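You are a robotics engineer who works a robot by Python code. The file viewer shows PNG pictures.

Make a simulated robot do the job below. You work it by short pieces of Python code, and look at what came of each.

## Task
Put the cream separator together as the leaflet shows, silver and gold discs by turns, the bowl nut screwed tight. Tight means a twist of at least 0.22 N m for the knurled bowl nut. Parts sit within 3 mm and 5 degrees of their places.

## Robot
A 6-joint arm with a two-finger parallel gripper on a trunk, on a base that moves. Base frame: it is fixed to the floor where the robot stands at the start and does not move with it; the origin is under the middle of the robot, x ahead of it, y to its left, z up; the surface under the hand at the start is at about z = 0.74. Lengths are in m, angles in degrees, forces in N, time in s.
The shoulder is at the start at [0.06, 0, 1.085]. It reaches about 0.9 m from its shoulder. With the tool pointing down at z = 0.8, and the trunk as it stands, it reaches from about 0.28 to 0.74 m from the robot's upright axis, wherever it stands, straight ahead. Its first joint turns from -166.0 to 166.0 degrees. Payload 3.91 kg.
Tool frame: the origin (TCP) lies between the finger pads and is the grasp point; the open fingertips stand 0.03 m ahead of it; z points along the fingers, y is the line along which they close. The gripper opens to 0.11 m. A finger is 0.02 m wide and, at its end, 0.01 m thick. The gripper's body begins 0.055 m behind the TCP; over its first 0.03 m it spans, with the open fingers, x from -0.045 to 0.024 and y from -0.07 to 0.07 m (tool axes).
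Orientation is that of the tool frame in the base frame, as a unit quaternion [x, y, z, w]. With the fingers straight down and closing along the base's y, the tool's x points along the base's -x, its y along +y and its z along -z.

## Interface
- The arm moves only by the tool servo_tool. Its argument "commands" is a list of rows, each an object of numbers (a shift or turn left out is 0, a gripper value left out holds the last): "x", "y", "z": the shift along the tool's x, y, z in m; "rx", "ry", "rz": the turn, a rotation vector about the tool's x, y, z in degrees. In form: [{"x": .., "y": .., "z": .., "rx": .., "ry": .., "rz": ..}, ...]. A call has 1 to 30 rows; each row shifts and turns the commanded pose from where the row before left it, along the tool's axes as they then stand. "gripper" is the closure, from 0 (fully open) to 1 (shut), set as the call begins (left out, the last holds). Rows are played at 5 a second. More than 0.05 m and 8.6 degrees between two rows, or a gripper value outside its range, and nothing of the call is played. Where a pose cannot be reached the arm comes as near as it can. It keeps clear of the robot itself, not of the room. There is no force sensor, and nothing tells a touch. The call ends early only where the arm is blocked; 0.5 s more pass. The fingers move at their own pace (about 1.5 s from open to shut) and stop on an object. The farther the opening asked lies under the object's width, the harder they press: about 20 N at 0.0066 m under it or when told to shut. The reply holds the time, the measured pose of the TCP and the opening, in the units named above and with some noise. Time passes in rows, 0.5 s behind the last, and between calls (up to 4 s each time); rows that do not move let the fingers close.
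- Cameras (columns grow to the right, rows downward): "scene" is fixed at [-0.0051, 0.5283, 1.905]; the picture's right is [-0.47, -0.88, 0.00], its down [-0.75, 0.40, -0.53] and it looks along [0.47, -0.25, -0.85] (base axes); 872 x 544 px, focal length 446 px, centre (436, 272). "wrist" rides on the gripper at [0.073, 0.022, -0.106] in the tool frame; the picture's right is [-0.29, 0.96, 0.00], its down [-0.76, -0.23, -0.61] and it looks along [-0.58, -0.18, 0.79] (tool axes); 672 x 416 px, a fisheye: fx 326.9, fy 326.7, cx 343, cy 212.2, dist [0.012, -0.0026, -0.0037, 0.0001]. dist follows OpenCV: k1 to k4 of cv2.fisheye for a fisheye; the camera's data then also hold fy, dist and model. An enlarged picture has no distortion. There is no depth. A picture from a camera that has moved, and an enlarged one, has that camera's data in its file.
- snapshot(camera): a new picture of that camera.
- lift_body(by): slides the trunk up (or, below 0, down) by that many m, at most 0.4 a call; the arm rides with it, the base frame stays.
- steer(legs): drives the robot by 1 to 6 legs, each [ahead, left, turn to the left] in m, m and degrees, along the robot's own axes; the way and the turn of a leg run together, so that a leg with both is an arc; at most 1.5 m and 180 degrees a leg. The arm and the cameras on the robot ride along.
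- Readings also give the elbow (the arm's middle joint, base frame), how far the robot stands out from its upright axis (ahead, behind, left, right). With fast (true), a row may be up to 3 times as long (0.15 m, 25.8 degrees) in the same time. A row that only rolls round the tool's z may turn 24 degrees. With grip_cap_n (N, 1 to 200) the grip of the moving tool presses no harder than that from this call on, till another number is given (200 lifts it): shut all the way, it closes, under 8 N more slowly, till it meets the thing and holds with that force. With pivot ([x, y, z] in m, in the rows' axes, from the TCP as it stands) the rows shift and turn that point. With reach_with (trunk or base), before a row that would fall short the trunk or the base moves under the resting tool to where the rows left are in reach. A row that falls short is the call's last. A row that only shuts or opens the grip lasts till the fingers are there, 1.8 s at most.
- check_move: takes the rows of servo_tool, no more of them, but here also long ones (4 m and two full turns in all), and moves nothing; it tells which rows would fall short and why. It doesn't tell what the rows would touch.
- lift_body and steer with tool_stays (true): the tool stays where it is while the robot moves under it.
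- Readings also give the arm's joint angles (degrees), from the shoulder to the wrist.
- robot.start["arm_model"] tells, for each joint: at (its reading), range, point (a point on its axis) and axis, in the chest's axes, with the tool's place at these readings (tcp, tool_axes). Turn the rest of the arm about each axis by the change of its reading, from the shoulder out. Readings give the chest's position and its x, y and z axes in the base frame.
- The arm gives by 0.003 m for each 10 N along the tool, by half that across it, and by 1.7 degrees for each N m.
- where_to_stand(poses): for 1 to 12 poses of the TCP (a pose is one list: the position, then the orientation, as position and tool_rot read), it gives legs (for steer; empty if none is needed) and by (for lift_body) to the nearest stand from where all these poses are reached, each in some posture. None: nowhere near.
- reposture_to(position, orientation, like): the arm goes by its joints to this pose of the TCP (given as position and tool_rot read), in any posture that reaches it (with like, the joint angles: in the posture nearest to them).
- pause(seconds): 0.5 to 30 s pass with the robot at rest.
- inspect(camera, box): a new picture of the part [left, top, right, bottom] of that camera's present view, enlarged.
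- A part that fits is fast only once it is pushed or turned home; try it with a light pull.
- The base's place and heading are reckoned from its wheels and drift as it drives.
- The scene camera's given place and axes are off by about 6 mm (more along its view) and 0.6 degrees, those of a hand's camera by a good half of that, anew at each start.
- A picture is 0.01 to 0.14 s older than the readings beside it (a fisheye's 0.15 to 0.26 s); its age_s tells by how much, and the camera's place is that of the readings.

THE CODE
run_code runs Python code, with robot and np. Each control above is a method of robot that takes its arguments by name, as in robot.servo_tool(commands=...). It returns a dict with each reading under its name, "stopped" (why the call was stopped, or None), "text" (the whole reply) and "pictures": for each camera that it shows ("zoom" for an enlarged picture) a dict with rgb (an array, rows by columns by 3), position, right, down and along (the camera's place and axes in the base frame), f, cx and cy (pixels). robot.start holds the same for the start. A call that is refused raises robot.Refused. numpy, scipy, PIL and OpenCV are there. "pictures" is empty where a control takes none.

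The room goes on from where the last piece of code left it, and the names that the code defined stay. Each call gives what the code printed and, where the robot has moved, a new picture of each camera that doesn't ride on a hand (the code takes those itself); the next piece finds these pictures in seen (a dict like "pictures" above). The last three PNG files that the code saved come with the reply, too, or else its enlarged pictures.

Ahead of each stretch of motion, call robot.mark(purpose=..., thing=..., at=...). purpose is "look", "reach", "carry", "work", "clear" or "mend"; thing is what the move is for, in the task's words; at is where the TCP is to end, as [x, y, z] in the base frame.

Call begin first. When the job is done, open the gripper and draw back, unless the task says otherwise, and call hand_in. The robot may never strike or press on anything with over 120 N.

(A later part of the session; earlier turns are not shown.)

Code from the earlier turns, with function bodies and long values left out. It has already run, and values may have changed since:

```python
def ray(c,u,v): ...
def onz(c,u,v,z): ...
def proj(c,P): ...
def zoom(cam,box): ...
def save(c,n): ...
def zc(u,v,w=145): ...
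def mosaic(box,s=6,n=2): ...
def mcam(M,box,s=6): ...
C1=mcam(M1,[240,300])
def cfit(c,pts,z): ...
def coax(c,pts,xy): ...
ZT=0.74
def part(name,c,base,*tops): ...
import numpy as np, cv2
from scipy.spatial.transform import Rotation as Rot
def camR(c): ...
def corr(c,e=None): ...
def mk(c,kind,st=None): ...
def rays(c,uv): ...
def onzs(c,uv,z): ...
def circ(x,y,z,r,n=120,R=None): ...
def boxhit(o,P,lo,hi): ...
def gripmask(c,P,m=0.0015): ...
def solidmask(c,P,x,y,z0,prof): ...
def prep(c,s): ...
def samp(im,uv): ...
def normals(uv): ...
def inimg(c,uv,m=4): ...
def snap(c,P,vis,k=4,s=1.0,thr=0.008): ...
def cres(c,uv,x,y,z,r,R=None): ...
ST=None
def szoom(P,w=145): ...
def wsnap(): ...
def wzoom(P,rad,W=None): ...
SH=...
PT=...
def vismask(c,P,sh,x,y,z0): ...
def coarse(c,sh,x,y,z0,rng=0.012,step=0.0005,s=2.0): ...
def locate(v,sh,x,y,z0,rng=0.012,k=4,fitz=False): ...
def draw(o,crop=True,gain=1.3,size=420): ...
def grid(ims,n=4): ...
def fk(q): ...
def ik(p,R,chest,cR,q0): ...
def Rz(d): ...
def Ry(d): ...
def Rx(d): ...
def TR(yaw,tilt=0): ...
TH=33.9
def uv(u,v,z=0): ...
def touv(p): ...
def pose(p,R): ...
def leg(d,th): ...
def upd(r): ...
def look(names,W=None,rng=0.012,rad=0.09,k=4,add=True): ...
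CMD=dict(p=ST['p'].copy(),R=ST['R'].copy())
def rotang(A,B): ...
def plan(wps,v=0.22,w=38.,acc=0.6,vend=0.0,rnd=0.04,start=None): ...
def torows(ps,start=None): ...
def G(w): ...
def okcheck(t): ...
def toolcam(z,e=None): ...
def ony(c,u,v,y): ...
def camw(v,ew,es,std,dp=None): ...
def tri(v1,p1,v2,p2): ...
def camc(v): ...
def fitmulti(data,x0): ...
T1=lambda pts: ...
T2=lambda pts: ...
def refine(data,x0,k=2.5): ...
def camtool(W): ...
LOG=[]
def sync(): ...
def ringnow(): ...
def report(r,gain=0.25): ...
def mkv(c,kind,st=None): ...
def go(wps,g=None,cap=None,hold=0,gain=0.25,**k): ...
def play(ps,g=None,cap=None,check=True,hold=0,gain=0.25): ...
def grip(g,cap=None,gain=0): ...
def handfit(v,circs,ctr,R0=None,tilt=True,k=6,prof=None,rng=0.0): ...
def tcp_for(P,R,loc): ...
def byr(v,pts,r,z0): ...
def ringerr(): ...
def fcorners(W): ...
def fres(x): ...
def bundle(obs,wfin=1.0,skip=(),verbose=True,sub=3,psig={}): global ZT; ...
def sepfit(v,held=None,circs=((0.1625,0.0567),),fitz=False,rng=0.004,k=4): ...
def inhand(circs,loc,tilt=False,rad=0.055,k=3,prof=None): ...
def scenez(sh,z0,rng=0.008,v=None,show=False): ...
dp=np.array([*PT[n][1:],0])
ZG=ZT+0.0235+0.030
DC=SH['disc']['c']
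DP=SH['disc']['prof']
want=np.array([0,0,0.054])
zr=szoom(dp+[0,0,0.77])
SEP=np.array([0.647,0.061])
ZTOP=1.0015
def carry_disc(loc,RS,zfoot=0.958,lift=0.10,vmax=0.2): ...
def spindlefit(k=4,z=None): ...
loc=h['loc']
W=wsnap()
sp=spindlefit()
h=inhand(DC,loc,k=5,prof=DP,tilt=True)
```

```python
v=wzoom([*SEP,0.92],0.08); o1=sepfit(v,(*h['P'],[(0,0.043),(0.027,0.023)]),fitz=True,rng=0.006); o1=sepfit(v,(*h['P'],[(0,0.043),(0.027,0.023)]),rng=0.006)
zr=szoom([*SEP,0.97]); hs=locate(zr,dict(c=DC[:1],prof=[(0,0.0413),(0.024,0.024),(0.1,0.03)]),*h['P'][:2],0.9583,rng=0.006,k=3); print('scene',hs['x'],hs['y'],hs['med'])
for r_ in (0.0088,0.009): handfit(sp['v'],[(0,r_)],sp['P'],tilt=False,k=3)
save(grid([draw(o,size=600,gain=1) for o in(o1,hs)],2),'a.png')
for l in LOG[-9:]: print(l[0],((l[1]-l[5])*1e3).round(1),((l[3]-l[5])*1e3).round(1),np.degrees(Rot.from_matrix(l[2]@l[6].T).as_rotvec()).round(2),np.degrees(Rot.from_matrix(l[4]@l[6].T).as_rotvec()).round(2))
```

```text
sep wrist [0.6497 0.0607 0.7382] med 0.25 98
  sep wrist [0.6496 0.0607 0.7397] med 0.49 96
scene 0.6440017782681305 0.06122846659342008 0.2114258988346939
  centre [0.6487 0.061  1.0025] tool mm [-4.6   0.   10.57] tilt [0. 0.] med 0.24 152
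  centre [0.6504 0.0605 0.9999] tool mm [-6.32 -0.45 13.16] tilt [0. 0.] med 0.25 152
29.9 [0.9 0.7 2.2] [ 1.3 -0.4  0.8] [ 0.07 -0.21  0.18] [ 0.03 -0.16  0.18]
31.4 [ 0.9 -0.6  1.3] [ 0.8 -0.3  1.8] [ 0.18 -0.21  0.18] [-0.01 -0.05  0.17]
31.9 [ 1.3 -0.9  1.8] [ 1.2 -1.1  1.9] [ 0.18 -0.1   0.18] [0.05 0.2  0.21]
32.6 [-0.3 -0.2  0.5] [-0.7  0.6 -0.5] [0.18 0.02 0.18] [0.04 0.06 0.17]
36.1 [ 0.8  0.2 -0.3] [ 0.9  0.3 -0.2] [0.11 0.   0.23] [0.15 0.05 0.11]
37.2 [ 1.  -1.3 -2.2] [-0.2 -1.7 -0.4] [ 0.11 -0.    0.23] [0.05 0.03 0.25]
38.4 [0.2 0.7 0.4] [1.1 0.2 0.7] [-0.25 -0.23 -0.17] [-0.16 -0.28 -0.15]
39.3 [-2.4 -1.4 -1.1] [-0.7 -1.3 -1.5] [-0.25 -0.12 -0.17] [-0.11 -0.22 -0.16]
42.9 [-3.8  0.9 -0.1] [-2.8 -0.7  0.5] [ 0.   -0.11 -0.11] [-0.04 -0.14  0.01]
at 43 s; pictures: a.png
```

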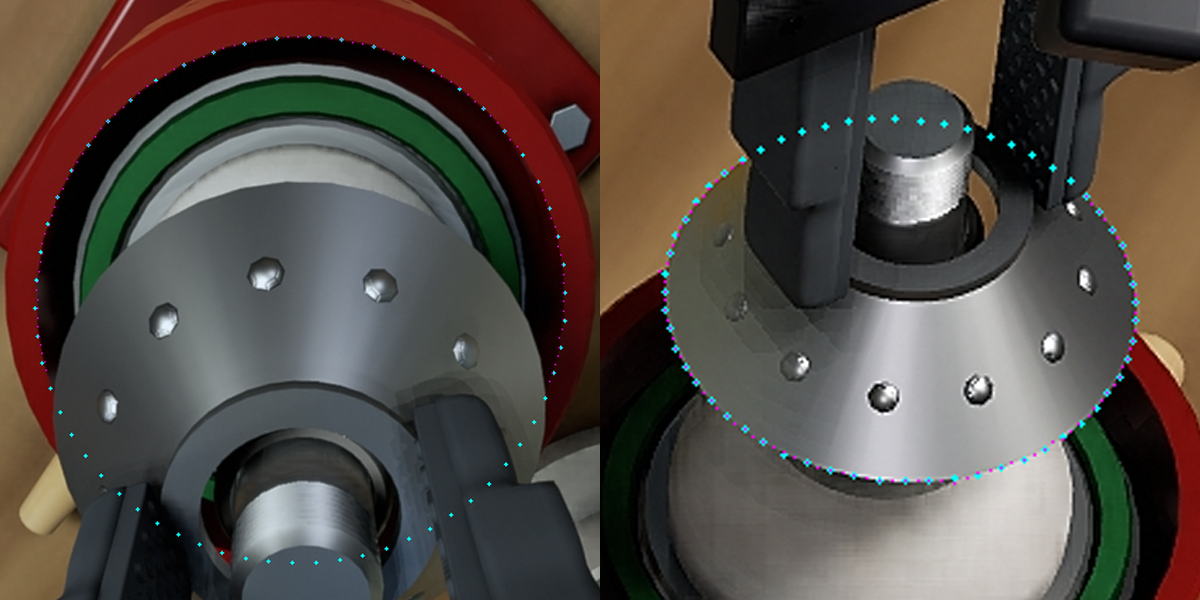

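```python
def report(r,gain=0.5):
    upd(r); rp,rR=ST['p'].copy(),ST['R'].copy()
    p,R=camtool(mk(robot.snapshot(camera='wrist')['pictures']['wrist'],'wrist'))
    LOG.append((r['t'],rp,rR,p,R,CMD['p'].copy(),CMD['R'].copy()))
    e=(p+rp)/2-CMD['p']; a=(Rot.from_matrix(R@CMD['R'].T).as_rotvec()+Rot.from_matrix(rR@CMD['R'].T).as_rotvec())/2
    print('t',r['t'],'cmd',CMD['p'],'err',(e*1e3).round(1),'deg',np.degrees(a).round(2),'w',ST['w'],'q',ST['q'],'STOPPED '+str(r['stopped']) if r['stopped'] else '')
    ST['meas']=((p+rp)/2,Rot.from_rotvec(a).as_matrix()@CMD['R'])
    CMD['p']=CMD['p']+gain*e; CMD['R']=Rot.from_rotvec((0.6 if gain else 0.0)*a).as_matrix()@CMD['R']
    ST['p'],ST['R']=CMD['p'].copy(),CMD['R'].copy()
def go(wps,g=None,cap=None,hold=0,gain=0.5,**k): return play(plan(wps,**k),g,cap,hold=hold,gain=gain)
def spindlefit(k=4,z=None,rng=0.005):
    v=wzoom([*SEP,ZTOP],0.03); c=corr(v); z=z or ZTOP
    x,y=coarse(c,dict(c=[[0,0.0089]],prof=[(0,0),(0.001,0)]),*SEP,z,rng=rng,step=0.0002,s=2.0)
    return handfit(v,[(0,0.0089)],[x,y,z],tilt=False,k=k)
def shiftcmd(d):
    CMD['p']=CMD['p']+d; ST['p']=ST['p']+d
shiftcmd(np.array([-0.0026,0.0003,0]))
go([(CMD['p']+[0.0033,-0.0003,0],None)],hold=1,gain=0)
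sp=spindlefit(); h=inhand(DC,loc,k=5,prof=DP,tilt=True); print((sp['P']-h['P'])*1e3)
```

```text
t 43.4 cmd [0.6448 0.061  1.013 ] err [ 1.7 -0.  -0.1] deg [-0.03  0.   -0.09] w 0.0383 q [42.1, 43.0, 0.0, 69.0, -0.1, 67.9, -8.9] 
  centre [0.6494 0.0605 1.0021] tool mm [-4.6  -0.51 10.91] tilt [0. 0.] med 0.22 151
  centre [0.647  0.061  0.9579] tool mm [-2.15  0.03 55.1 ] tilt [0.07 0.26] med 0.39 284
[ 2.4192 -0.5327 44.1852]
at 43 s; pictures: scene, 257_zoom.png, 259_zoom.png
```

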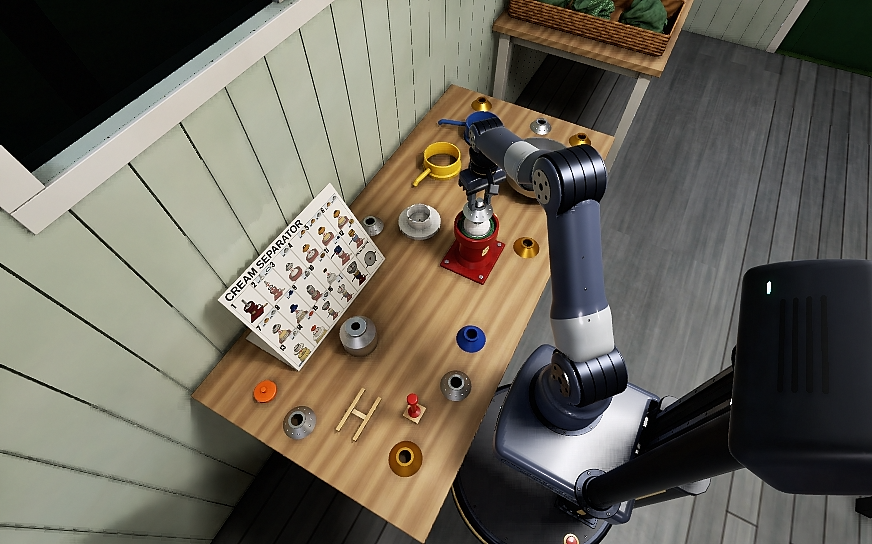

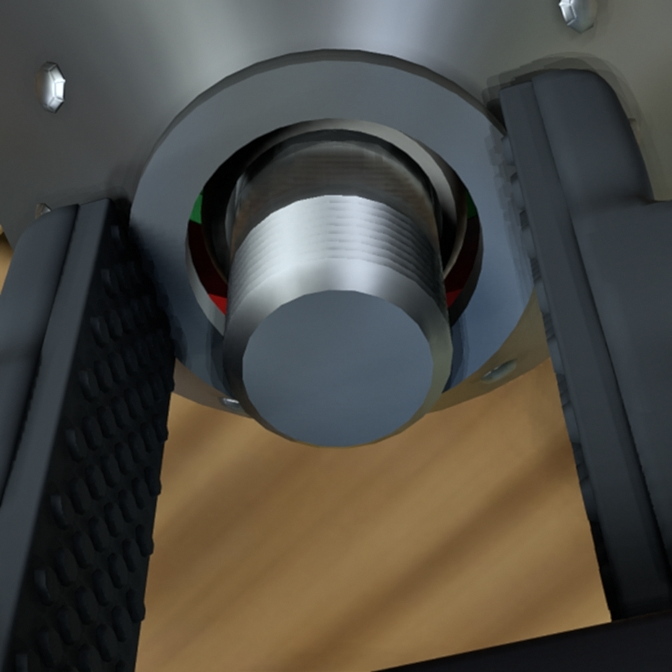

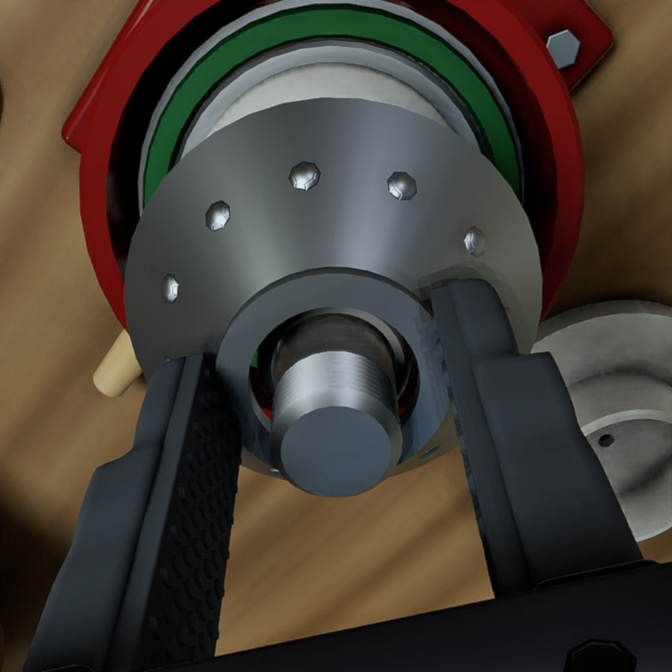

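```python
def settle(gain=0.5,s=0.5): report(robot.pause(seconds=s),gain)
settle(0)
sp=spindlefit(); h=inhand(DC,loc,k=5,prof=DP,tilt=True); print((sp['P']-h['P'])*1e3)
save(np.hstack([draw(sp,size=400,gain=1)]),'c.png')
```

```text
t 43.9 cmd [0.6448 0.061  1.013 ] err [1.3 0.1 0. ] deg [-0.04 -0.07 -0.09] w 0.0383 q [42.1, 43.0, 0.0, 69.0, -0.1, 67.9, -8.9] 
  centre [0.6464 0.0607 1.0026] tool mm [-1.63 -0.22 10.47] tilt [-0.  0.] med 0.24 159
  centre [0.647  0.061  0.9579] tool mm [-2.15  0.03 55.13] tilt [0.08 0.28] med 0.34 301
[-0.5443 -0.2502 44.6596]
at 44 s; pictures: scene, c.png
```

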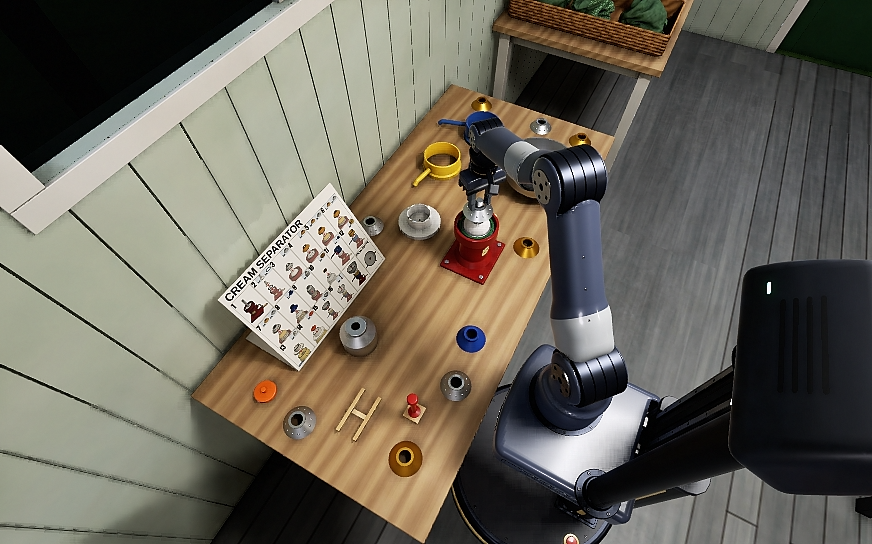

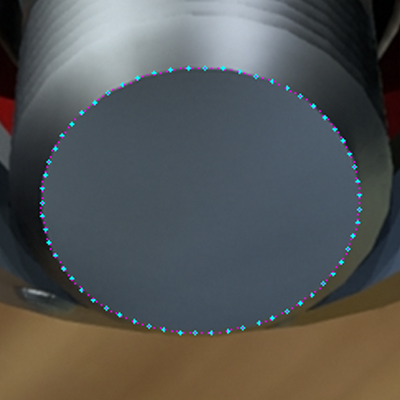

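```python
p=CMD['p']+[-0.0004,-0.0002,0]
go([(p+[0,0,-0.003],None,0.002),([p[0],p[1],0.900+0.0551],None)],v=0.05,gain=0)
settle(0)
h=inhand(DC,loc,k=5,prof=DP,tilt=True); save(h['v'],'a.png')
o=scenez(dict(c=DC[:1],prof=[(0,0.0413),(0.024,0.024),(0.1,0.03)]),0.900,0.005); save(cv2.convertScaleAbs(o['v']['rgb'],alpha=1.3),'b.png')
```

```text
t 45.7 cmd [0.6444 0.0608 0.9551] err [2.6 0.8 2.3] deg [-0.15 -0.09 -0.1 ] w 0.0383 q [42.0, 47.5, 0.0, 71.6, -0.2, 60.7, -8.7] 
t 46.2 cmd [0.6444 0.0608 0.9551] err [2.5 0.8 2.2] deg [-0.15 -0.09 -0.1 ] w 0.0383 q [42.0, 47.5, 0.0, 71.6, -0.2, 60.7, -8.7] 
  centre [0.6467 0.0608 0.9002] tool mm [-2.27  0.03 54.94] tilt [ 0.12 -0.13] med 0.39 262
  scene z 0.8958
at 46 s; pictures: scene, a.png, b.png
```

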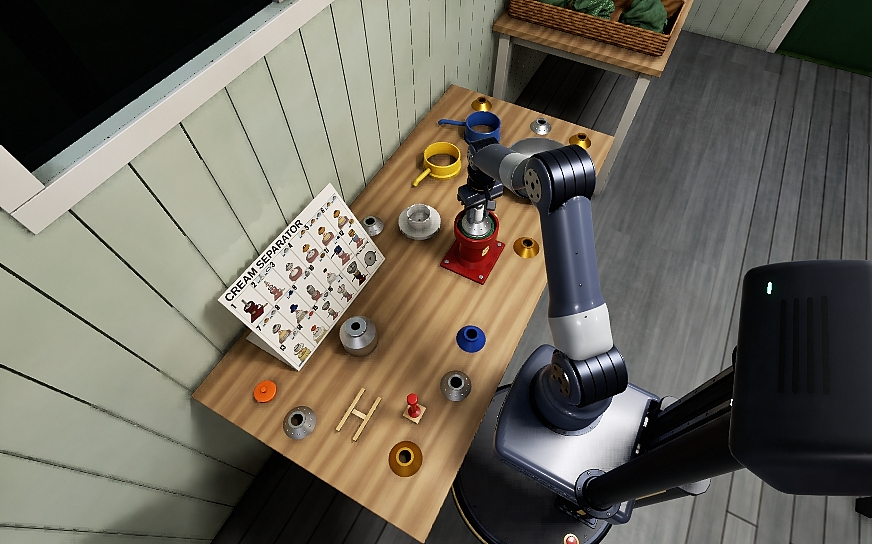

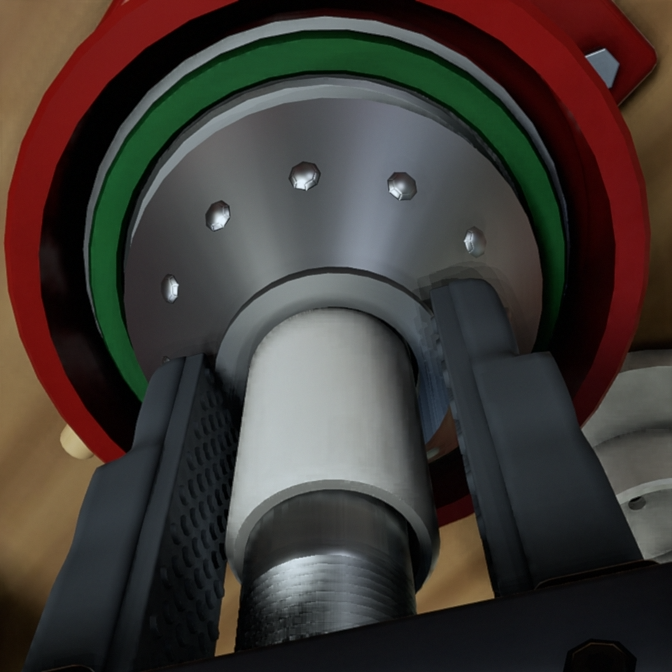

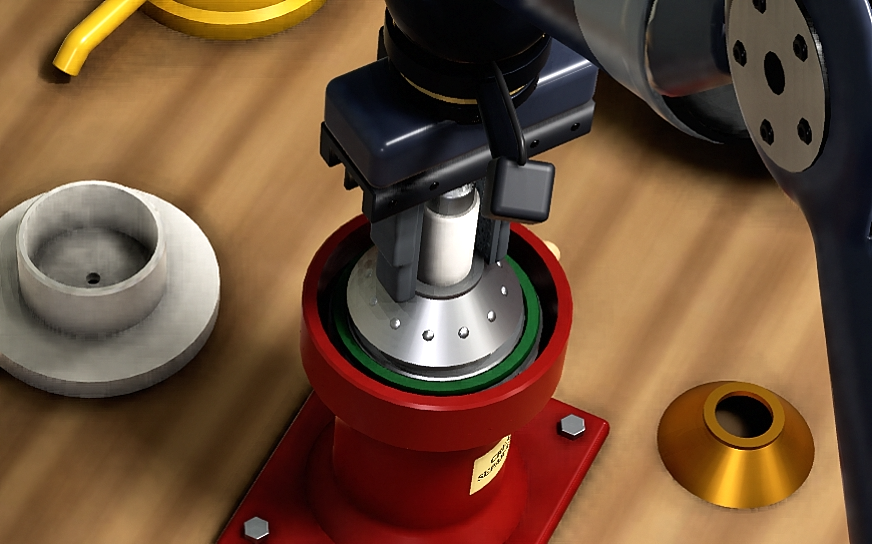

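```python
WOPEN=G(0.056)
def release(thing,g=WOPEN):
    robot.mark(purpose='clear',thing=thing,at=[float(CMD['p'][0]),float(CMD['p'][1]),1.07]); grip(g,gain=0.5)
def approach(n,yaw,thing,zg=ZG,clear=1.075,sh='disc',g=None,above=0.018):
    dp=np.array([*PT[n][1:],0]); Rd=TR(yaw); robot.mark(purpose='reach',thing=thing,at=(dp+[0,0,zg]).tolist())
    p0=CMD['p']; dr=(dp-p0)*[1,1,0]; D=np.linalg.norm(dr); dr/=D
    wp=[([p0[0],p0[1],clear],None,0.035)] if p0[2]<clear-0.01 else []
    if D>0.28: wp+=[(np.r_[(p0+0.13*dr)[:2],clear-0.005],None,0.08),(dp+[0,0,zg+0.13],Rd,0.08)]
    else: wp+=[(dp+[0,0,clear-0.015],Rd,0.07)]
    go(wp+[(dp+[0,0,zg+above],Rd)],g=g); settle()
    return measure(n,sh)
def measure(n,sh='disc',rng=0.006):
    S=SH[sh]; P=np.array([*PT[n][1:],ZT]); v=wzoom(P+[0,0,0.017],0.055)
    return handfit(v,S['c'],P,tilt=False,k=4,prof=S['prof'],rng=rng)
def take(h,sh='disc',zloc=0.0538,cap=15):
    S=SH[sh]; want=np.array([0,0,zloc]); yaw=np.degrees(np.arctan2(-CMD['R'][1,0],-CMD['R'][0,0]))
    go([(h['P']+[0,0,zloc]+(CMD['p']-h['v']['st']['p']),TR(yaw))],v=0.06); settle(0.3)
    h=inhand(S['c'],want,k=5,prof=S['prof']); e=h['loc']-want
    if abs(e[2])>0.0008 or np.linalg.norm(e[:2])>0.002:
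        go([(CMD['p']+CMD['R']@e,None)]); settle(0.3); h=inhand(S['c'],want,k=5,prof=S['prof'])
    grip(1.0,cap=cap,gain=0.3)
    return inhand(S['c'],h['loc']+[0,0,0.0008],k=8,prof=S['prof'],tilt=True)
release('silver disc')
settle()
h=inhand(DC,loc,k=5,prof=DP,tilt=True)
STK=[h['P'][2]]
h=approach('gold2',-15,'gold disc'); save(draw(h,size=600,gain=1),'a.png')
zr=szoom([*SEP,0.93]); save(cv2.convertScaleAbs(zr['rgb'],alpha=1.3),'b.png')
```

```text
t 46.8 cmd [0.6444 0.0608 0.9551] err [2.6 2.2 0.1] deg [-0.16 -0.01 -0.11] w 0.0561 q [41.9, 47.7, 0.0, 71.7, -0.2, 60.6, -8.6] 
t 47.3 cmd [0.6457 0.0618 0.9552] err [1.3 0.9 0.3] deg [-0.07 -0.02 -0.05] w 0.0561 q [41.9, 47.6, 0.0, 71.7, -0.2, 60.6, -8.7] 
  centre [0.6486 0.0616 0.902 ] tool mm [-2.3  -0.55 53.35] tilt [-0.01 -0.01] med 0.27 317
t 50.8 cmd [ 0.5942 -0.105   0.8112] err [ 1.4 -2.2 -0.6] deg [0.04 0.25 0.05] w 0.0561 q [61.2, 63.8, 0.0, 70.6, -0.1, 45.8, -13.0] 
t 51.3 cmd [ 0.595  -0.1061  0.8109] err [ 0.6 -1.   0. ] deg [0.01 0.09 0.02] w 0.0561 q [61.2, 63.7, 0.0, 70.7, -0.1, 45.7, -13.0] 
  centre [ 0.5954 -0.1052  0.7394] tool mm [-0.07  1.45 71.49] tilt [-0. -0.] med 0.25 458
at 51 s; pictures: scene, a.png, b.png
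```

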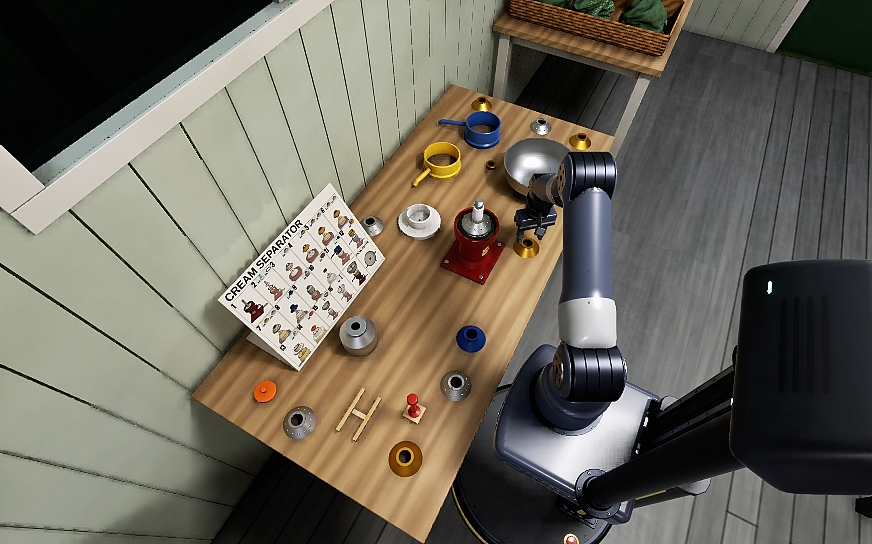

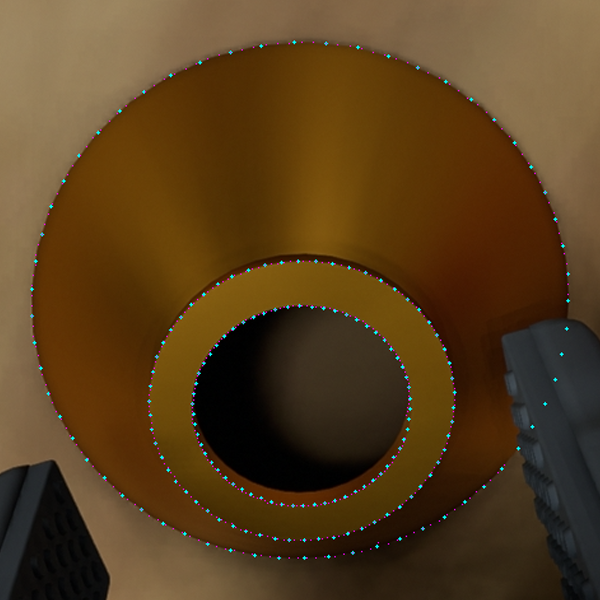

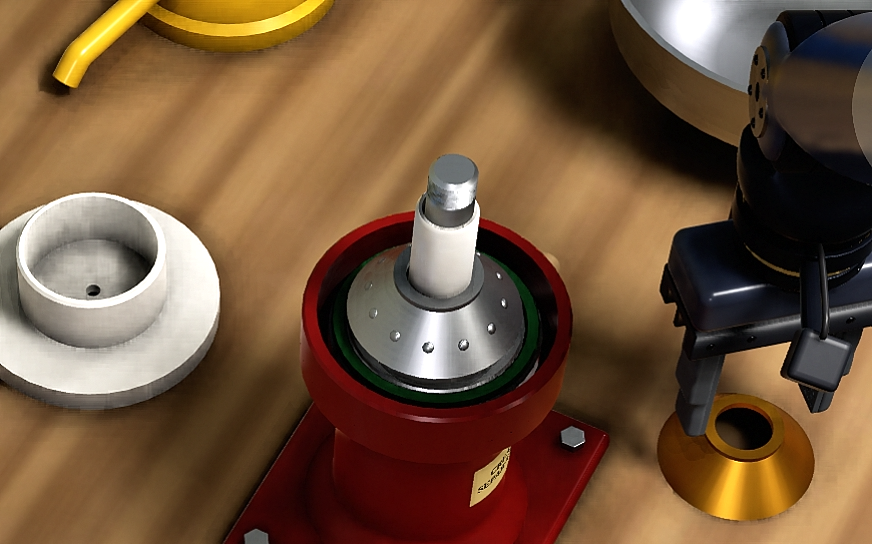

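```python
def align(loc,sh='disc'):
    S=SH[sh]; sp=spindlefit(); h=inhand(S['c'],loc,k=5,prof=S['prof'],tilt=True)
    col=h['P']+h['R'][:,2]*0.025; e=(sp['P']-col)*[1,1,0]; print('  offset mm',(e*1e3).round(2),'spindle z',sp['P'][2].round(4))
    return e,h,sp
def carry_disc(loc,RS,zfoot=0.958,lift=0.10,vmax=0.2):
    p0=CMD['p']; a=tcp_for([*SEP,ZTOP+0.022],RS,loc); b=tcp_for([*SEP,zfoot],RS,loc)
    dr=(p0-a)*[1,1,0]; D=np.linalg.norm(dr); dr/=D
    if D>0.25: wp=[(p0+[0,0,lift],None,0.08),(a+0.12*dr+[0,0,0.012],RS,0.08)]
    else: wp=[([p0[0],p0[1],a[2]+0.012],RS,0.07)]
    go(wp+[(a+[0,0,0.012],None,0.032),(b,None)],v=vmax); settle()
h=take(h); loc=h['loc']
assert 0.036<ST['w']<0.045 and loc[2]<0.0556
robot.mark(purpose='carry',thing='gold disc',at=[*SEP,0.961])
carry_disc(loc,TR(0))
e,h,sp=align(loc); save(h['v'],'a.png')
```

```text
t 52.2 cmd [ 0.5954 -0.1052  0.7932] err [-0.2 -1.1 -0.9] deg [-0.11 -0.16  0.04] w 0.0561 q [61.2, 65.7, 0.0, 70.4, -0.1, 43.6, -13.0] 
t 52.7 cmd [ 0.5953 -0.1058  0.7927] err [-0.2 -0.6 -0.5] deg [-0.05 -0.13  0.02] w 0.0561 q [61.2, 65.7, 0.0, 70.5, -0.1, 43.6, -13.0] 
  centre [ 0.5957 -0.1045  0.7383] tool mm [ 0.18  1.52 54.32] tilt [ 0. -0.] med 0.28 438
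t 53.8 cmd [ 0.5953 -0.106   0.7926] err [-1.  -0.7  1.7] deg [-0.02  0.16  0.02] w 0.0411 q [61.2, 65.6, 0.0, 70.3, -0.1, 43.9, -13.0] 
  centre [ 0.5951 -0.1063  0.738 ] tool mm [-0.06  0.   55.1 ] tilt [-0.05  0.02] med 0.29 386
t 57.5 cmd [0.6469 0.061  1.0131] err [1.  1.3 0.5] deg [ 0.   -0.08 -0.32] w 0.0411 q [42.0, 43.2, 0.0, 68.4, 0.0, 68.3, -8.6] 
t 58.0 cmd [0.6474 0.0616 1.0134] err [0.3 1.  0.5] deg [-0.   -0.03 -0.13] w 0.0411 q [42.0, 43.1, 0.0, 68.4, 0.0, 68.4, -8.6] 
  centre [0.647  0.061  1.0016] tool mm [ 0.55 -1.16 11.98] tilt [-0. -0.] med 0.22 146
  centre [0.6477 0.0622 0.9584] tool mm [-0.14  0.05 55.25] tilt [0.02 0.02] med 0.4 333
  offset mm [-0.75 -1.19  0.  ] spindle z 1.0016
at 58 s; pictures: scene, a.png
```

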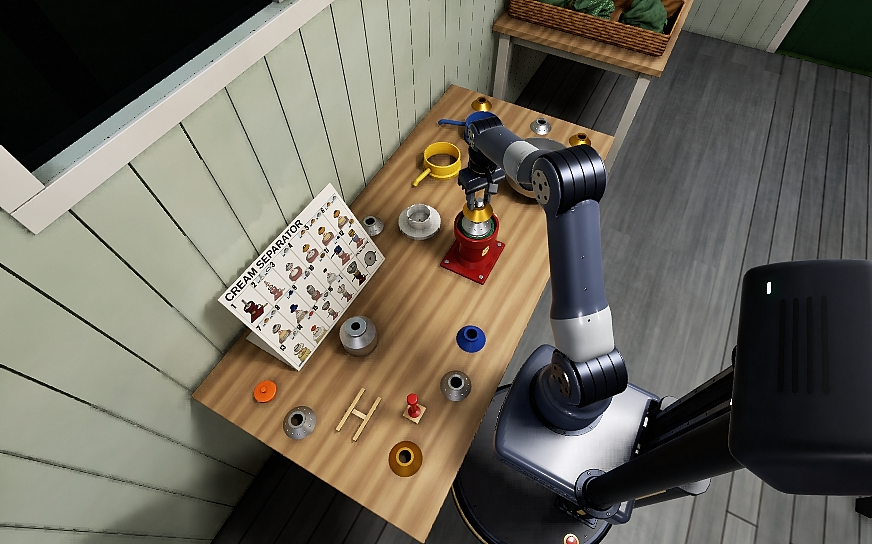

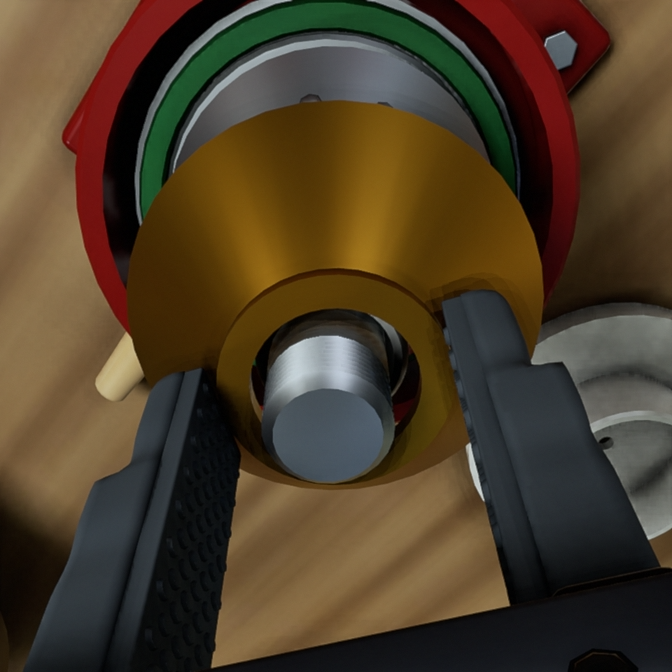

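```python
def seat(e,h,zseat,sh='disc',extra=0.0):
    S=SH[sh]; p=CMD['p']+e; dz=(zseat-extra)-h['P'][2]
    st=dict(p=p+[0,0,-0.0005],R=CMD['R'])
    ps=[(st['p'],st['R'])]*1+plan([(p+[0,0,dz],None)],v=0.055,acc=0.08,start=st)
    play(ps,gain=0); settle(0)
    h2=inhand(S['c'],h['loc'],k=5,prof=S['prof'],tilt=True)
    ok=abs(h2['loc'][2]-h['loc'][2])<0.0012 and rotang(h2['R'],h['R'])<2.5 and ST['meas'][0][2]-CMD['p'][2]<0.0035
    print('  seated' if ok else '  CHECK'); return ok,h2
def letgo(thing,h,sh='disc'):
    S=SH[sh]; release(thing); settle(); h=inhand(S['c'],h['loc'],k=5,prof=S['prof'],tilt=True); STK.append(h['P'][2]); print('stack',np.round(STK,4)); return h
ok,h=seat(e,h,0.9065); save(h['v'],'a.png')
assert ok
h=letgo('gold disc',h)
assert abs(STK[-1]-0.906)<0.002
h=approach('silverA',TH+8,'silver disc'); save(draw(h,size=600,gain=1),'c.png')
zr=szoom([*SEP,0.93]); save(cv2.convertScaleAbs(zr['rgb'],alpha=1.3),'b.png')
```

```text
t 60.4 cmd [0.6468 0.0609 0.9617] err [-0.  -0.3  0.7] deg [ 0.02 -0.03 -0.05] w 0.0411 q [42.1, 47.1, 0.0, 71.5, 0.0, 61.4, -8.8] 
t 60.9 cmd [0.6468 0.0609 0.9617] err [-0.1 -0.4  0.7] deg [ 0.02  0.04 -0.06] w 0.041 q [42.2, 47.1, 0.0, 71.5, 0.0, 61.4, -8.8] 
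  centre [0.648  0.061  0.9068] tool mm [-1.12  0.09 54.98] tilt [-0.02 -0.02] med 0.65 270
  seated
t 61.5 cmd [0.6468 0.0609 0.9617] err [ 1.3  0.2 -0.6] deg [0.04 0.06 0.01] w 0.0562 q [42.1, 47.2, 0.0, 71.3, 0.0, 61.5, -8.7] 
t 62.0 cmd [0.6474 0.061  0.9614] err [ 0.6  0.1 -0.2] deg [0.02 0.02 0.01] w 0.0562 q [42.1, 47.2, 0.0, 71.3, 0.0, 61.5, -8.7] 
  centre [0.6483 0.0611 0.9068] tool mm [-0.53 -0.01 54.51] tilt [-0.    0.01] med 0.47 316
stack [0.902  0.9068]
t 67.0 cmd [0.3111 0.3125 0.8112] err [-0.9 -0.8  0.5] deg [ 0.07 -0.29  0.29] w 0.0562 q [-9.0, 47.1, 0.0, 127.5, -1.4, 5.1, 1.4] 
t 67.5 cmd [0.3106 0.3121 0.8114] err [-0.5 -0.4  0.2] deg [ 0.02 -0.11  0.12] w 0.0562 q [-9.0, 47.2, 0.0, 127.5, -1.5, 5.1, 1.4] 
  centre [0.3118 0.3135 0.7393] tool mm [-1.81  0.42 72.21] tilt [-0. -0.] med 0.26 454
at 68 s; pictures: scene, a.png, c.png, b.png
```

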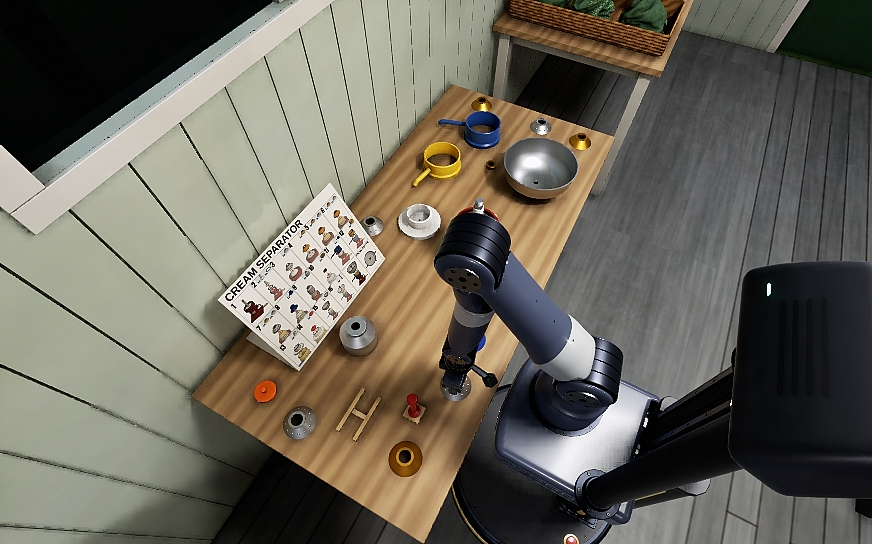

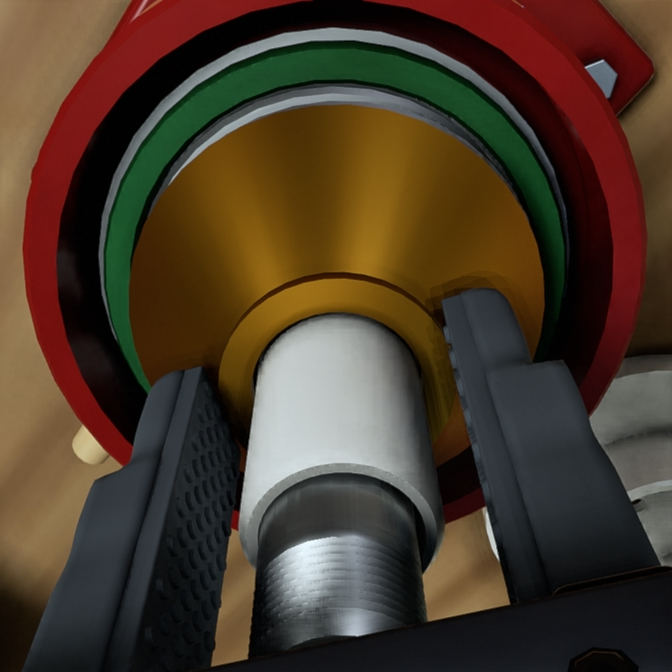

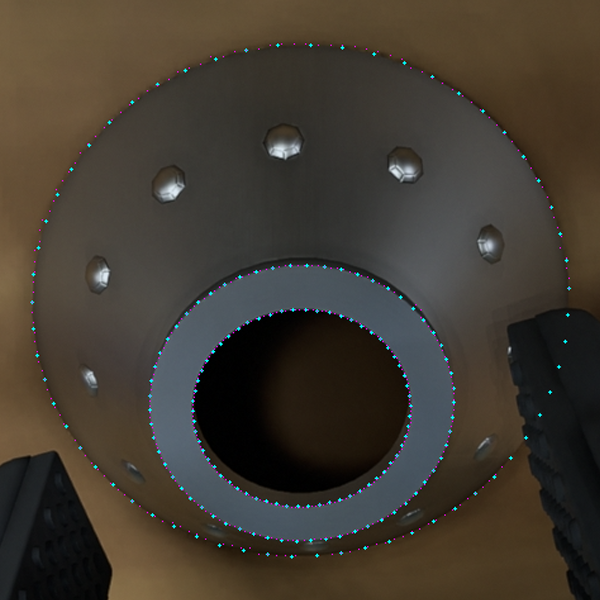

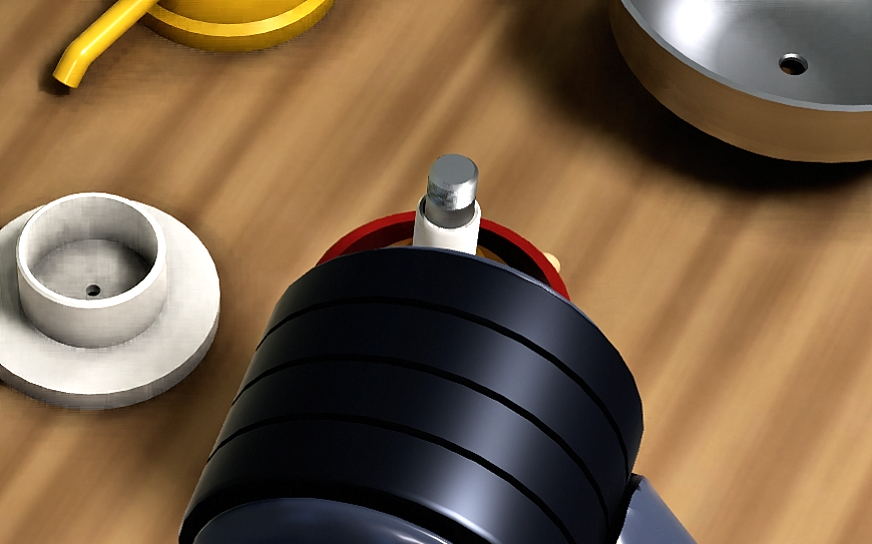

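```python
BIAS=np.array([0.0004,0,0])
def cycle(h,thing,RS,zseat,sh='disc'):
    h=take(h,sh); loc=h['loc']
    assert 0.036<ST['w']<0.045 and loc[2]<0.0558 and rotang(h['R'],np.eye(3))<2
    robot.mark(purpose='carry',thing=thing,at=[*SEP,zseat+0.055])
    carry_disc(loc,RS)
    e,h,sp=align(loc,sh); save(h['v'],'a.png')
    assert np.linalg.norm(e)<0.004 and abs(sp['P'][2]-ZTOP)<0.003 and h['loc'][2]<0.0565
    if np.linalg.norm(e)>0.002:
        go([(CMD['p']+e,None)],gain=0); settle(0); e,h,sp=align(loc,sh)
    ok,h=seat(e+BIAS,h,zseat,sh); save(h['v'],'a.png')
    assert ok
    h=letgo(thing,h,sh); save(h['v'],'a.png')
    assert abs(STK[-1]-zseat)<0.002
    return h
h=cycle(h,'silver disc',TR(0),0.9113)
h=approach('gold1',TH+40,'gold disc'); save(draw(h,size=600,gain=1),'c.png')
zr=szoom([*SEP,0.93]); save(cv2.convertScaleAbs(zr['rgb'],alpha=1.3),'b.png')
```

```text
t 68.4 cmd [0.3118 0.3135 0.7931] err [-0.4  0.1 -0.2] deg [ 0.08 -0.2   0.07] w 0.0562 q [-9.2, 51.4, 0.0, 126.1, -2.7, 2.3, 2.9] 
t 68.9 cmd [0.3116 0.3136 0.793 ] err [-0.3 -0.1  0.1] deg [ 0.1  -0.07  0.03] w 0.0562 q [-9.2, 51.4, 0.0, 126.2, -2.7, 2.3, 2.8] 
  centre [0.3116 0.3131 0.7394] tool mm [ 0.37 -0.42 53.7 ] tilt [-0. -0.] med 0.27 423
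t 70.1 cmd [0.3115 0.3135 0.7931] err [-0.6 -0.8  1.1] deg [-0.13  0.17 -0.02] w 0.0382 q [-9.2, 51.1, 0.0, 126.1, -0.1, 2.8, 0.2] 
  centre [0.3117 0.3135 0.7386] tool mm [-0.37 -0.07 54.82] tilt [-0.08 -0.21] med 0.34 365
t 75.0 cmd [0.6466 0.0611 1.0128] err [-1.4 -1.5 -2.4] deg [-0.06  0.11 -0.18] w 0.0382 q [42.3, 43.0, 0.0, 69.2, -0.1, 67.8, -9.0] 
t 75.5 cmd [0.6459 0.0603 1.0116] err [-0.5 -0.8 -1.2] deg [-0.02  0.05 -0.07] w 0.0382 q [42.3, 43.1, 0.0, 69.2, -0.1, 67.8, -9.0] 
  centre [0.6484 0.0611 1.0023] tool mm [-2.72  1.13  8.71] tilt [-0.  0.] med 0.24 152
  centre [0.646  0.0599 0.9561] tool mm [-0.37  0.01 54.95] tilt [-0.11  0.17] med 0.37 279
  offset mm [2.36 1.11 0.  ] spindle z 1.0023
t 76.0 cmd [0.648  0.061  1.0111] err [-0.6 -0.7  0.4] deg [ 0.01  0.05 -0.04] w 0.0382 q [42.1, 43.4, 0.0, 68.6, -0.1, 68.1, -8.8] 
t 76.5 cmd [0.648  0.061  1.0111] err [-0.9 -0.7  0.4] deg [ 0.01  0.04 -0.03] w 0.0382 q [42.1, 43.4, 0.0, 68.6, -0.1, 68.1, -8.8] 
  centre [0.6481 0.0609 1.0019] tool mm [-0.13 -0.17  9.1 ] tilt [-0.  0.] med 0.24 152
  centre [0.6483 0.061  0.9561] tool mm [-0.37  0.01 54.94] tilt [-0.09  0.14] med 0.36 301
  offset mm [-0.22 -0.18  0.  ] spindle z 1.0019
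t 79.0 cmd [0.6482 0.0609 0.9662] err [0.4 1.3 2. ] deg [-0.04  0.06 -0.04] w 0.0382 q [41.9, 47.0, 0.0, 70.6, -0.1, 62.5, -8.6] 
t 79.5 cmd [0.6482 0.0609 0.9662] err [0.4 1.2 2.1] deg [-0.03  0.07 -0.04] w 0.0382 q [42.0, 47.0, 0.0, 70.6, -0.1, 62.5, -8.7] 
  centre [0.6484 0.0608 0.9114] tool mm [-0.3  -0.07 54.87] tilt [-0.16  0.28] med 0.35 275
  seated
t 80.1 cmd [0.6482 0.0609 0.9662] err [0.3 0.9 0.8] deg [ 0.01  0.1  -0.06] w 0.0565 q [42.0, 47.1, 0.0, 70.6, -0.1, 62.5, -8.7] 
t 80.6 cmd [0.6483 0.0613 0.9667] err [0.1 0.4 0.5] deg [ 0.    0.04 -0.02] w 0.0565 q [42.0, 47.1, 0.0, 70.6, -0.1, 62.5, -8.7] 
  centre [0.6485 0.0617 0.9127] tool mm [-0.34  0.26 54.19] tilt [-0.05  0.01] med 0.29 337
stack [0.902  0.9068 0.9127]
t 86.3 cmd [0.211  0.5093 0.8112] err [-1.   0.6  0.8] deg [-0.24 -0.04  0.11] w 0.0565 q [-43.8, 51.2, 0.0, 104.6, -0.3, 24.3, 3.1] 
t 86.8 cmd [0.2105 0.5096 0.8116] err [-0.4  0.3  0.5] deg [-0.1  -0.01  0.04] w 0.0565 q [-43.8, 51.2, 0.0, 104.6, -0.3, 24.3, 3.1] 
  centre [0.2114 0.509  0.7393] tool mm [ 0.15 -1.08 72.54] tilt [-0. -0.] med 0.27 445
at 87 s; pictures: scene, a.png, c.png, b.png
```

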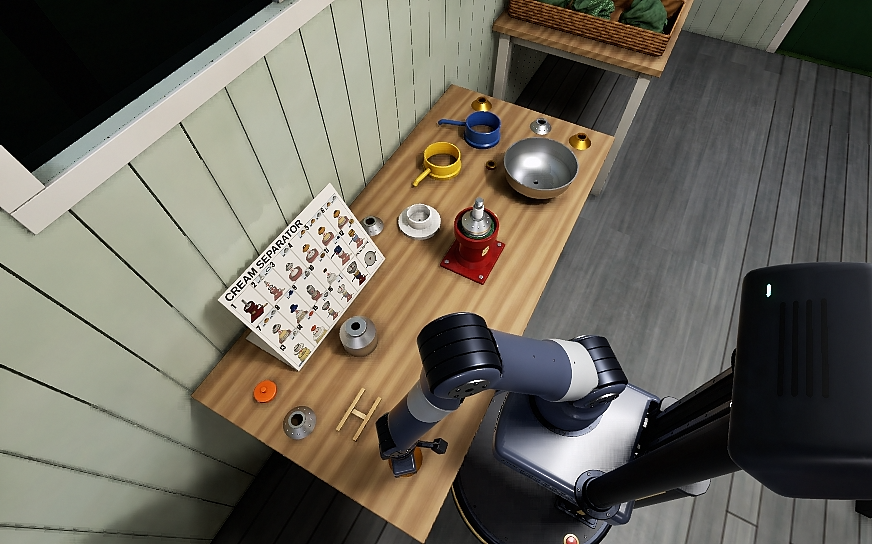

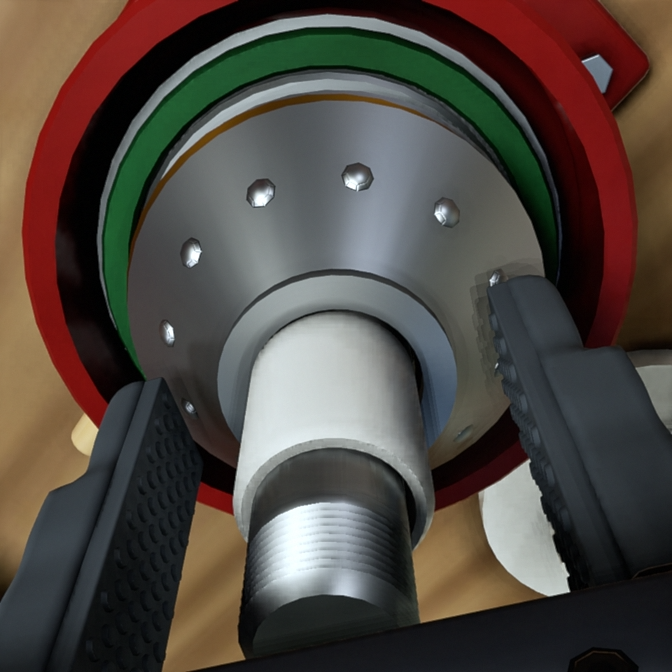

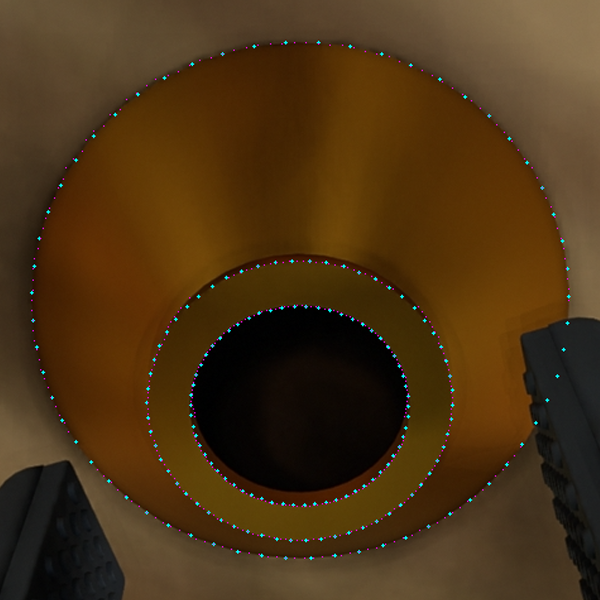

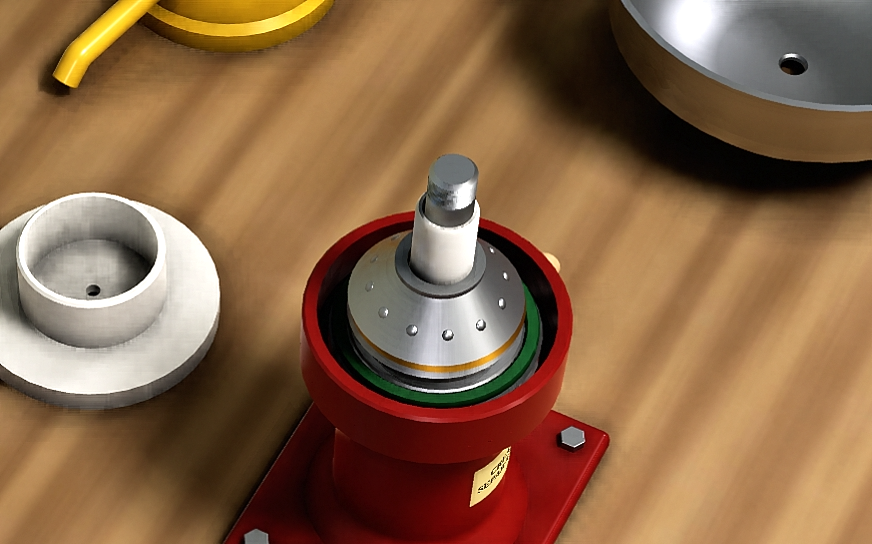

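```python
def oldcam(C):
    c=mk({k:C[k] for k in('rgb','position','right','down','along','f','cx','cy')},'scene'); c['cache']={}; return corr(c)
c1=oldcam(C1)
for zb in(0.75,0.755):
    b=cfit(c1,[(1008,670),(1084,668),(1045,708)],zb); print(b,coax(c1,[(1003,590),(1066,590),(1034,562),(1034,624)],b[:2]))
def carry_disc(loc,RS,zfoot=0.958,lift=0.17,vmax=0.22):
    p0=CMD['p']; a=tcp_for([*SEP,ZTOP+0.022],RS,loc); b=tcp_for([*SEP,zfoot],RS,loc)
    dr=(p0-a)*[1,1,0]; D=np.linalg.norm(dr); dr/=D
    if D>0.25: wp=[(p0+[0,0,lift],None,0.08),(a+0.12*dr+[0,0,0.012],RS,0.08)]
    else: wp=[([p0[0],p0[1],a[2]+0.012],RS,0.07)]
    ps=plan(wp+[(a+[0,0,0.012],None,0.032),(b,None)],v=vmax)
    if len(ps)>30: ps=plan(wp+[(a+[0,0,0.012],None,0.032),(b,None)],v=0.245,w=42)
    if D>0.4:   # a long way: take up the reading's error before the spindle enters the hole
        ps=plan(wp+[(a+[0,0,0.012],None,0.032),(a+[0,0,-0.028],None)],v=0.24,w=41); play(ps,gain=0.8); go([(b,RS)],v=0.1)
    else: play(ps,gain=0.5)
    settle()
h=cycle(h,'gold disc',TR(0),0.9174)
h=approach('silverB',TH+25,'silver disc'); save(draw(h,size=600,gain=1),'c.png')
zr=szoom([*SEP,0.93]); save(cv2.convertScaleAbs(zr['rgb'],alpha=1.3),'b.png')
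```

```text
[0.2991 0.4405 0.75   0.0161] [0.2991 0.4403 0.8595 0.0122]
[0.2978 0.4409 0.755  0.016 ] [0.2978 0.4407 0.864  0.0121]
t 87.8 cmd [0.2114 0.509  0.7931] err [ 1.2 -1.9 -0.8] deg [ 0.12  0.08 -0.05] w 0.0565 q [-43.3, 54.3, 0.0, 104.5, 0.3, 21.1, 2.2] 
t 88.3 cmd [0.212  0.5081 0.7927] err [-1.3 -0.6 -0.6] deg [0.02 0.   0.07] w 0.0565 q [-43.4, 54.2, 0.0, 104.5, 0.3, 21.1, 2.3] 
  centre [0.2115 0.5103 0.7359] tool mm [-2.22  0.67 56.65] tilt [ 0. -0.] med 1.09 246
t 88.8 cmd [0.2116 0.5102 0.7897] err [-1.6 -1.7 -0.3] deg [-0.01  0.05 -0.01] w 0.0565 q [-43.6, 54.7, 0.0, 104.1, 0.2, 21.1, 2.5] 
t 89.3 cmd [0.2108 0.5094 0.7895] err [-0.7 -0.8 -0.1] deg [ 0.01  0.02 -0.02] w 0.0565 q [-43.6, 54.7, 0.0, 104.1, 0.3, 21.1, 2.5] 
  centre [0.2118 0.5103 0.7338] tool mm [-1.39 -0.98 55.65] tilt [-0.  0.] med 0.67 256
t 90.6 cmd [0.2106 0.5091 0.7895] err [0.7 0.6 4. ] deg [ 0.3  -0.14  0.3 ] w 0.0414 q [-43.6, 54.0, 0.0, 104.3, 0.1, 21.3, 2.3] 
  centre [0.2107 0.5092 0.7365] tool mm [ 0.38 -0.06 54.15] tilt [ 0.07 -0.03] med 0.37 381
t 95.9 cmd [0.6474 0.0611 1.0497] err [ 0.1  0.6 -2.1] deg [ 0.17  0.12 -0.33] w 0.0383 q [42.0, 40.8, 0.0, 66.1, 0.1, 73.1, -8.7] 
t 97.2 cmd [0.6474 0.0611 1.0122] err [1.5 0.6 1.6] deg [-0.03  0.03  0.2 ] w 0.0381 q [42.0, 43.2, 0.0, 68.4, -0.1, 68.4, -9.0] 
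t 97.7 cmd [0.6482 0.0614 1.0129] err [0.8 0.7 0.9] deg [-0.02  0.01  0.08] w 0.0381 q [42.0, 43.1, 0.0, 68.5, -0.1, 68.3, -8.9] 
  centre [0.6483 0.0606 1.0016] tool mm [ 0.26 -1.14 11.83] tilt [-0.  0.] med 0.23 152
  centre [0.6456 0.062  0.9609] tool mm [ 2.9   0.32 52.5 ] tilt [0.15 1.77] med 0.95 126
  offset mm [ 1.88 -1.36  0.  ] spindle z 1.0016
t 98.1 cmd [0.6504 0.0604 1.0134] err [-0.2 -0.5  0.3] deg [0.03 0.07 0.02] w 0.0381 q [42.1, 43.5, 0.0, 67.9, -0.1, 68.6, -9.1] 
t 98.6 cmd [0.6504 0.0604 1.0134] err [-0.1 -0.5  0.4] deg [0.02 0.05 0.02] w 0.0381 q [42.1, 43.5, 0.0, 67.9, -0.1, 68.6, -9.1] 
  centre [0.6485 0.0609 1.002 ] tool mm [ 1.96  0.55 11.41] tilt [-0.  0.] med 0.22 152
  centre [0.6518 0.0598 0.9606] tool mm [-1.39 -0.58 52.76] tilt [-2.16 -0.16] med 0.91 152
  offset mm [-3.27  0.2   0.  ] spindle z 1.002
t 100.8 cmd [0.6476 0.0606 0.9702] err [ 0.1 -2.   5.1] deg [ 0.07 -0.23 -0.04] w 0.0278 q [42.3, 46.3, 0.0, 70.6, 0.0, 63.0, -9.2] 
t 101.3 cmd [0.6476 0.0606 0.9702] err [ 0.1 -2.   5.1] deg [ 0.07 -0.23 -0.04] w 0.0278 q [42.3, 46.2, 0.0, 70.6, 0.0, 63.0, -9.3] 
  centre [0.6466 0.0617 0.9203] tool mm [ 0.97  1.16 49.88] tilt [5.9  1.96] med 1.01 141
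  CHECK
Traceback (most recent call last):
  File "code51", line 18, in <module>
    h=cycle(h,'gold disc',TR(0),0.9174)
  File "code50", line 13, in cycle
    assert ok
           ^^
AssertionError
at 101 s; pictures: scene, a.png
```

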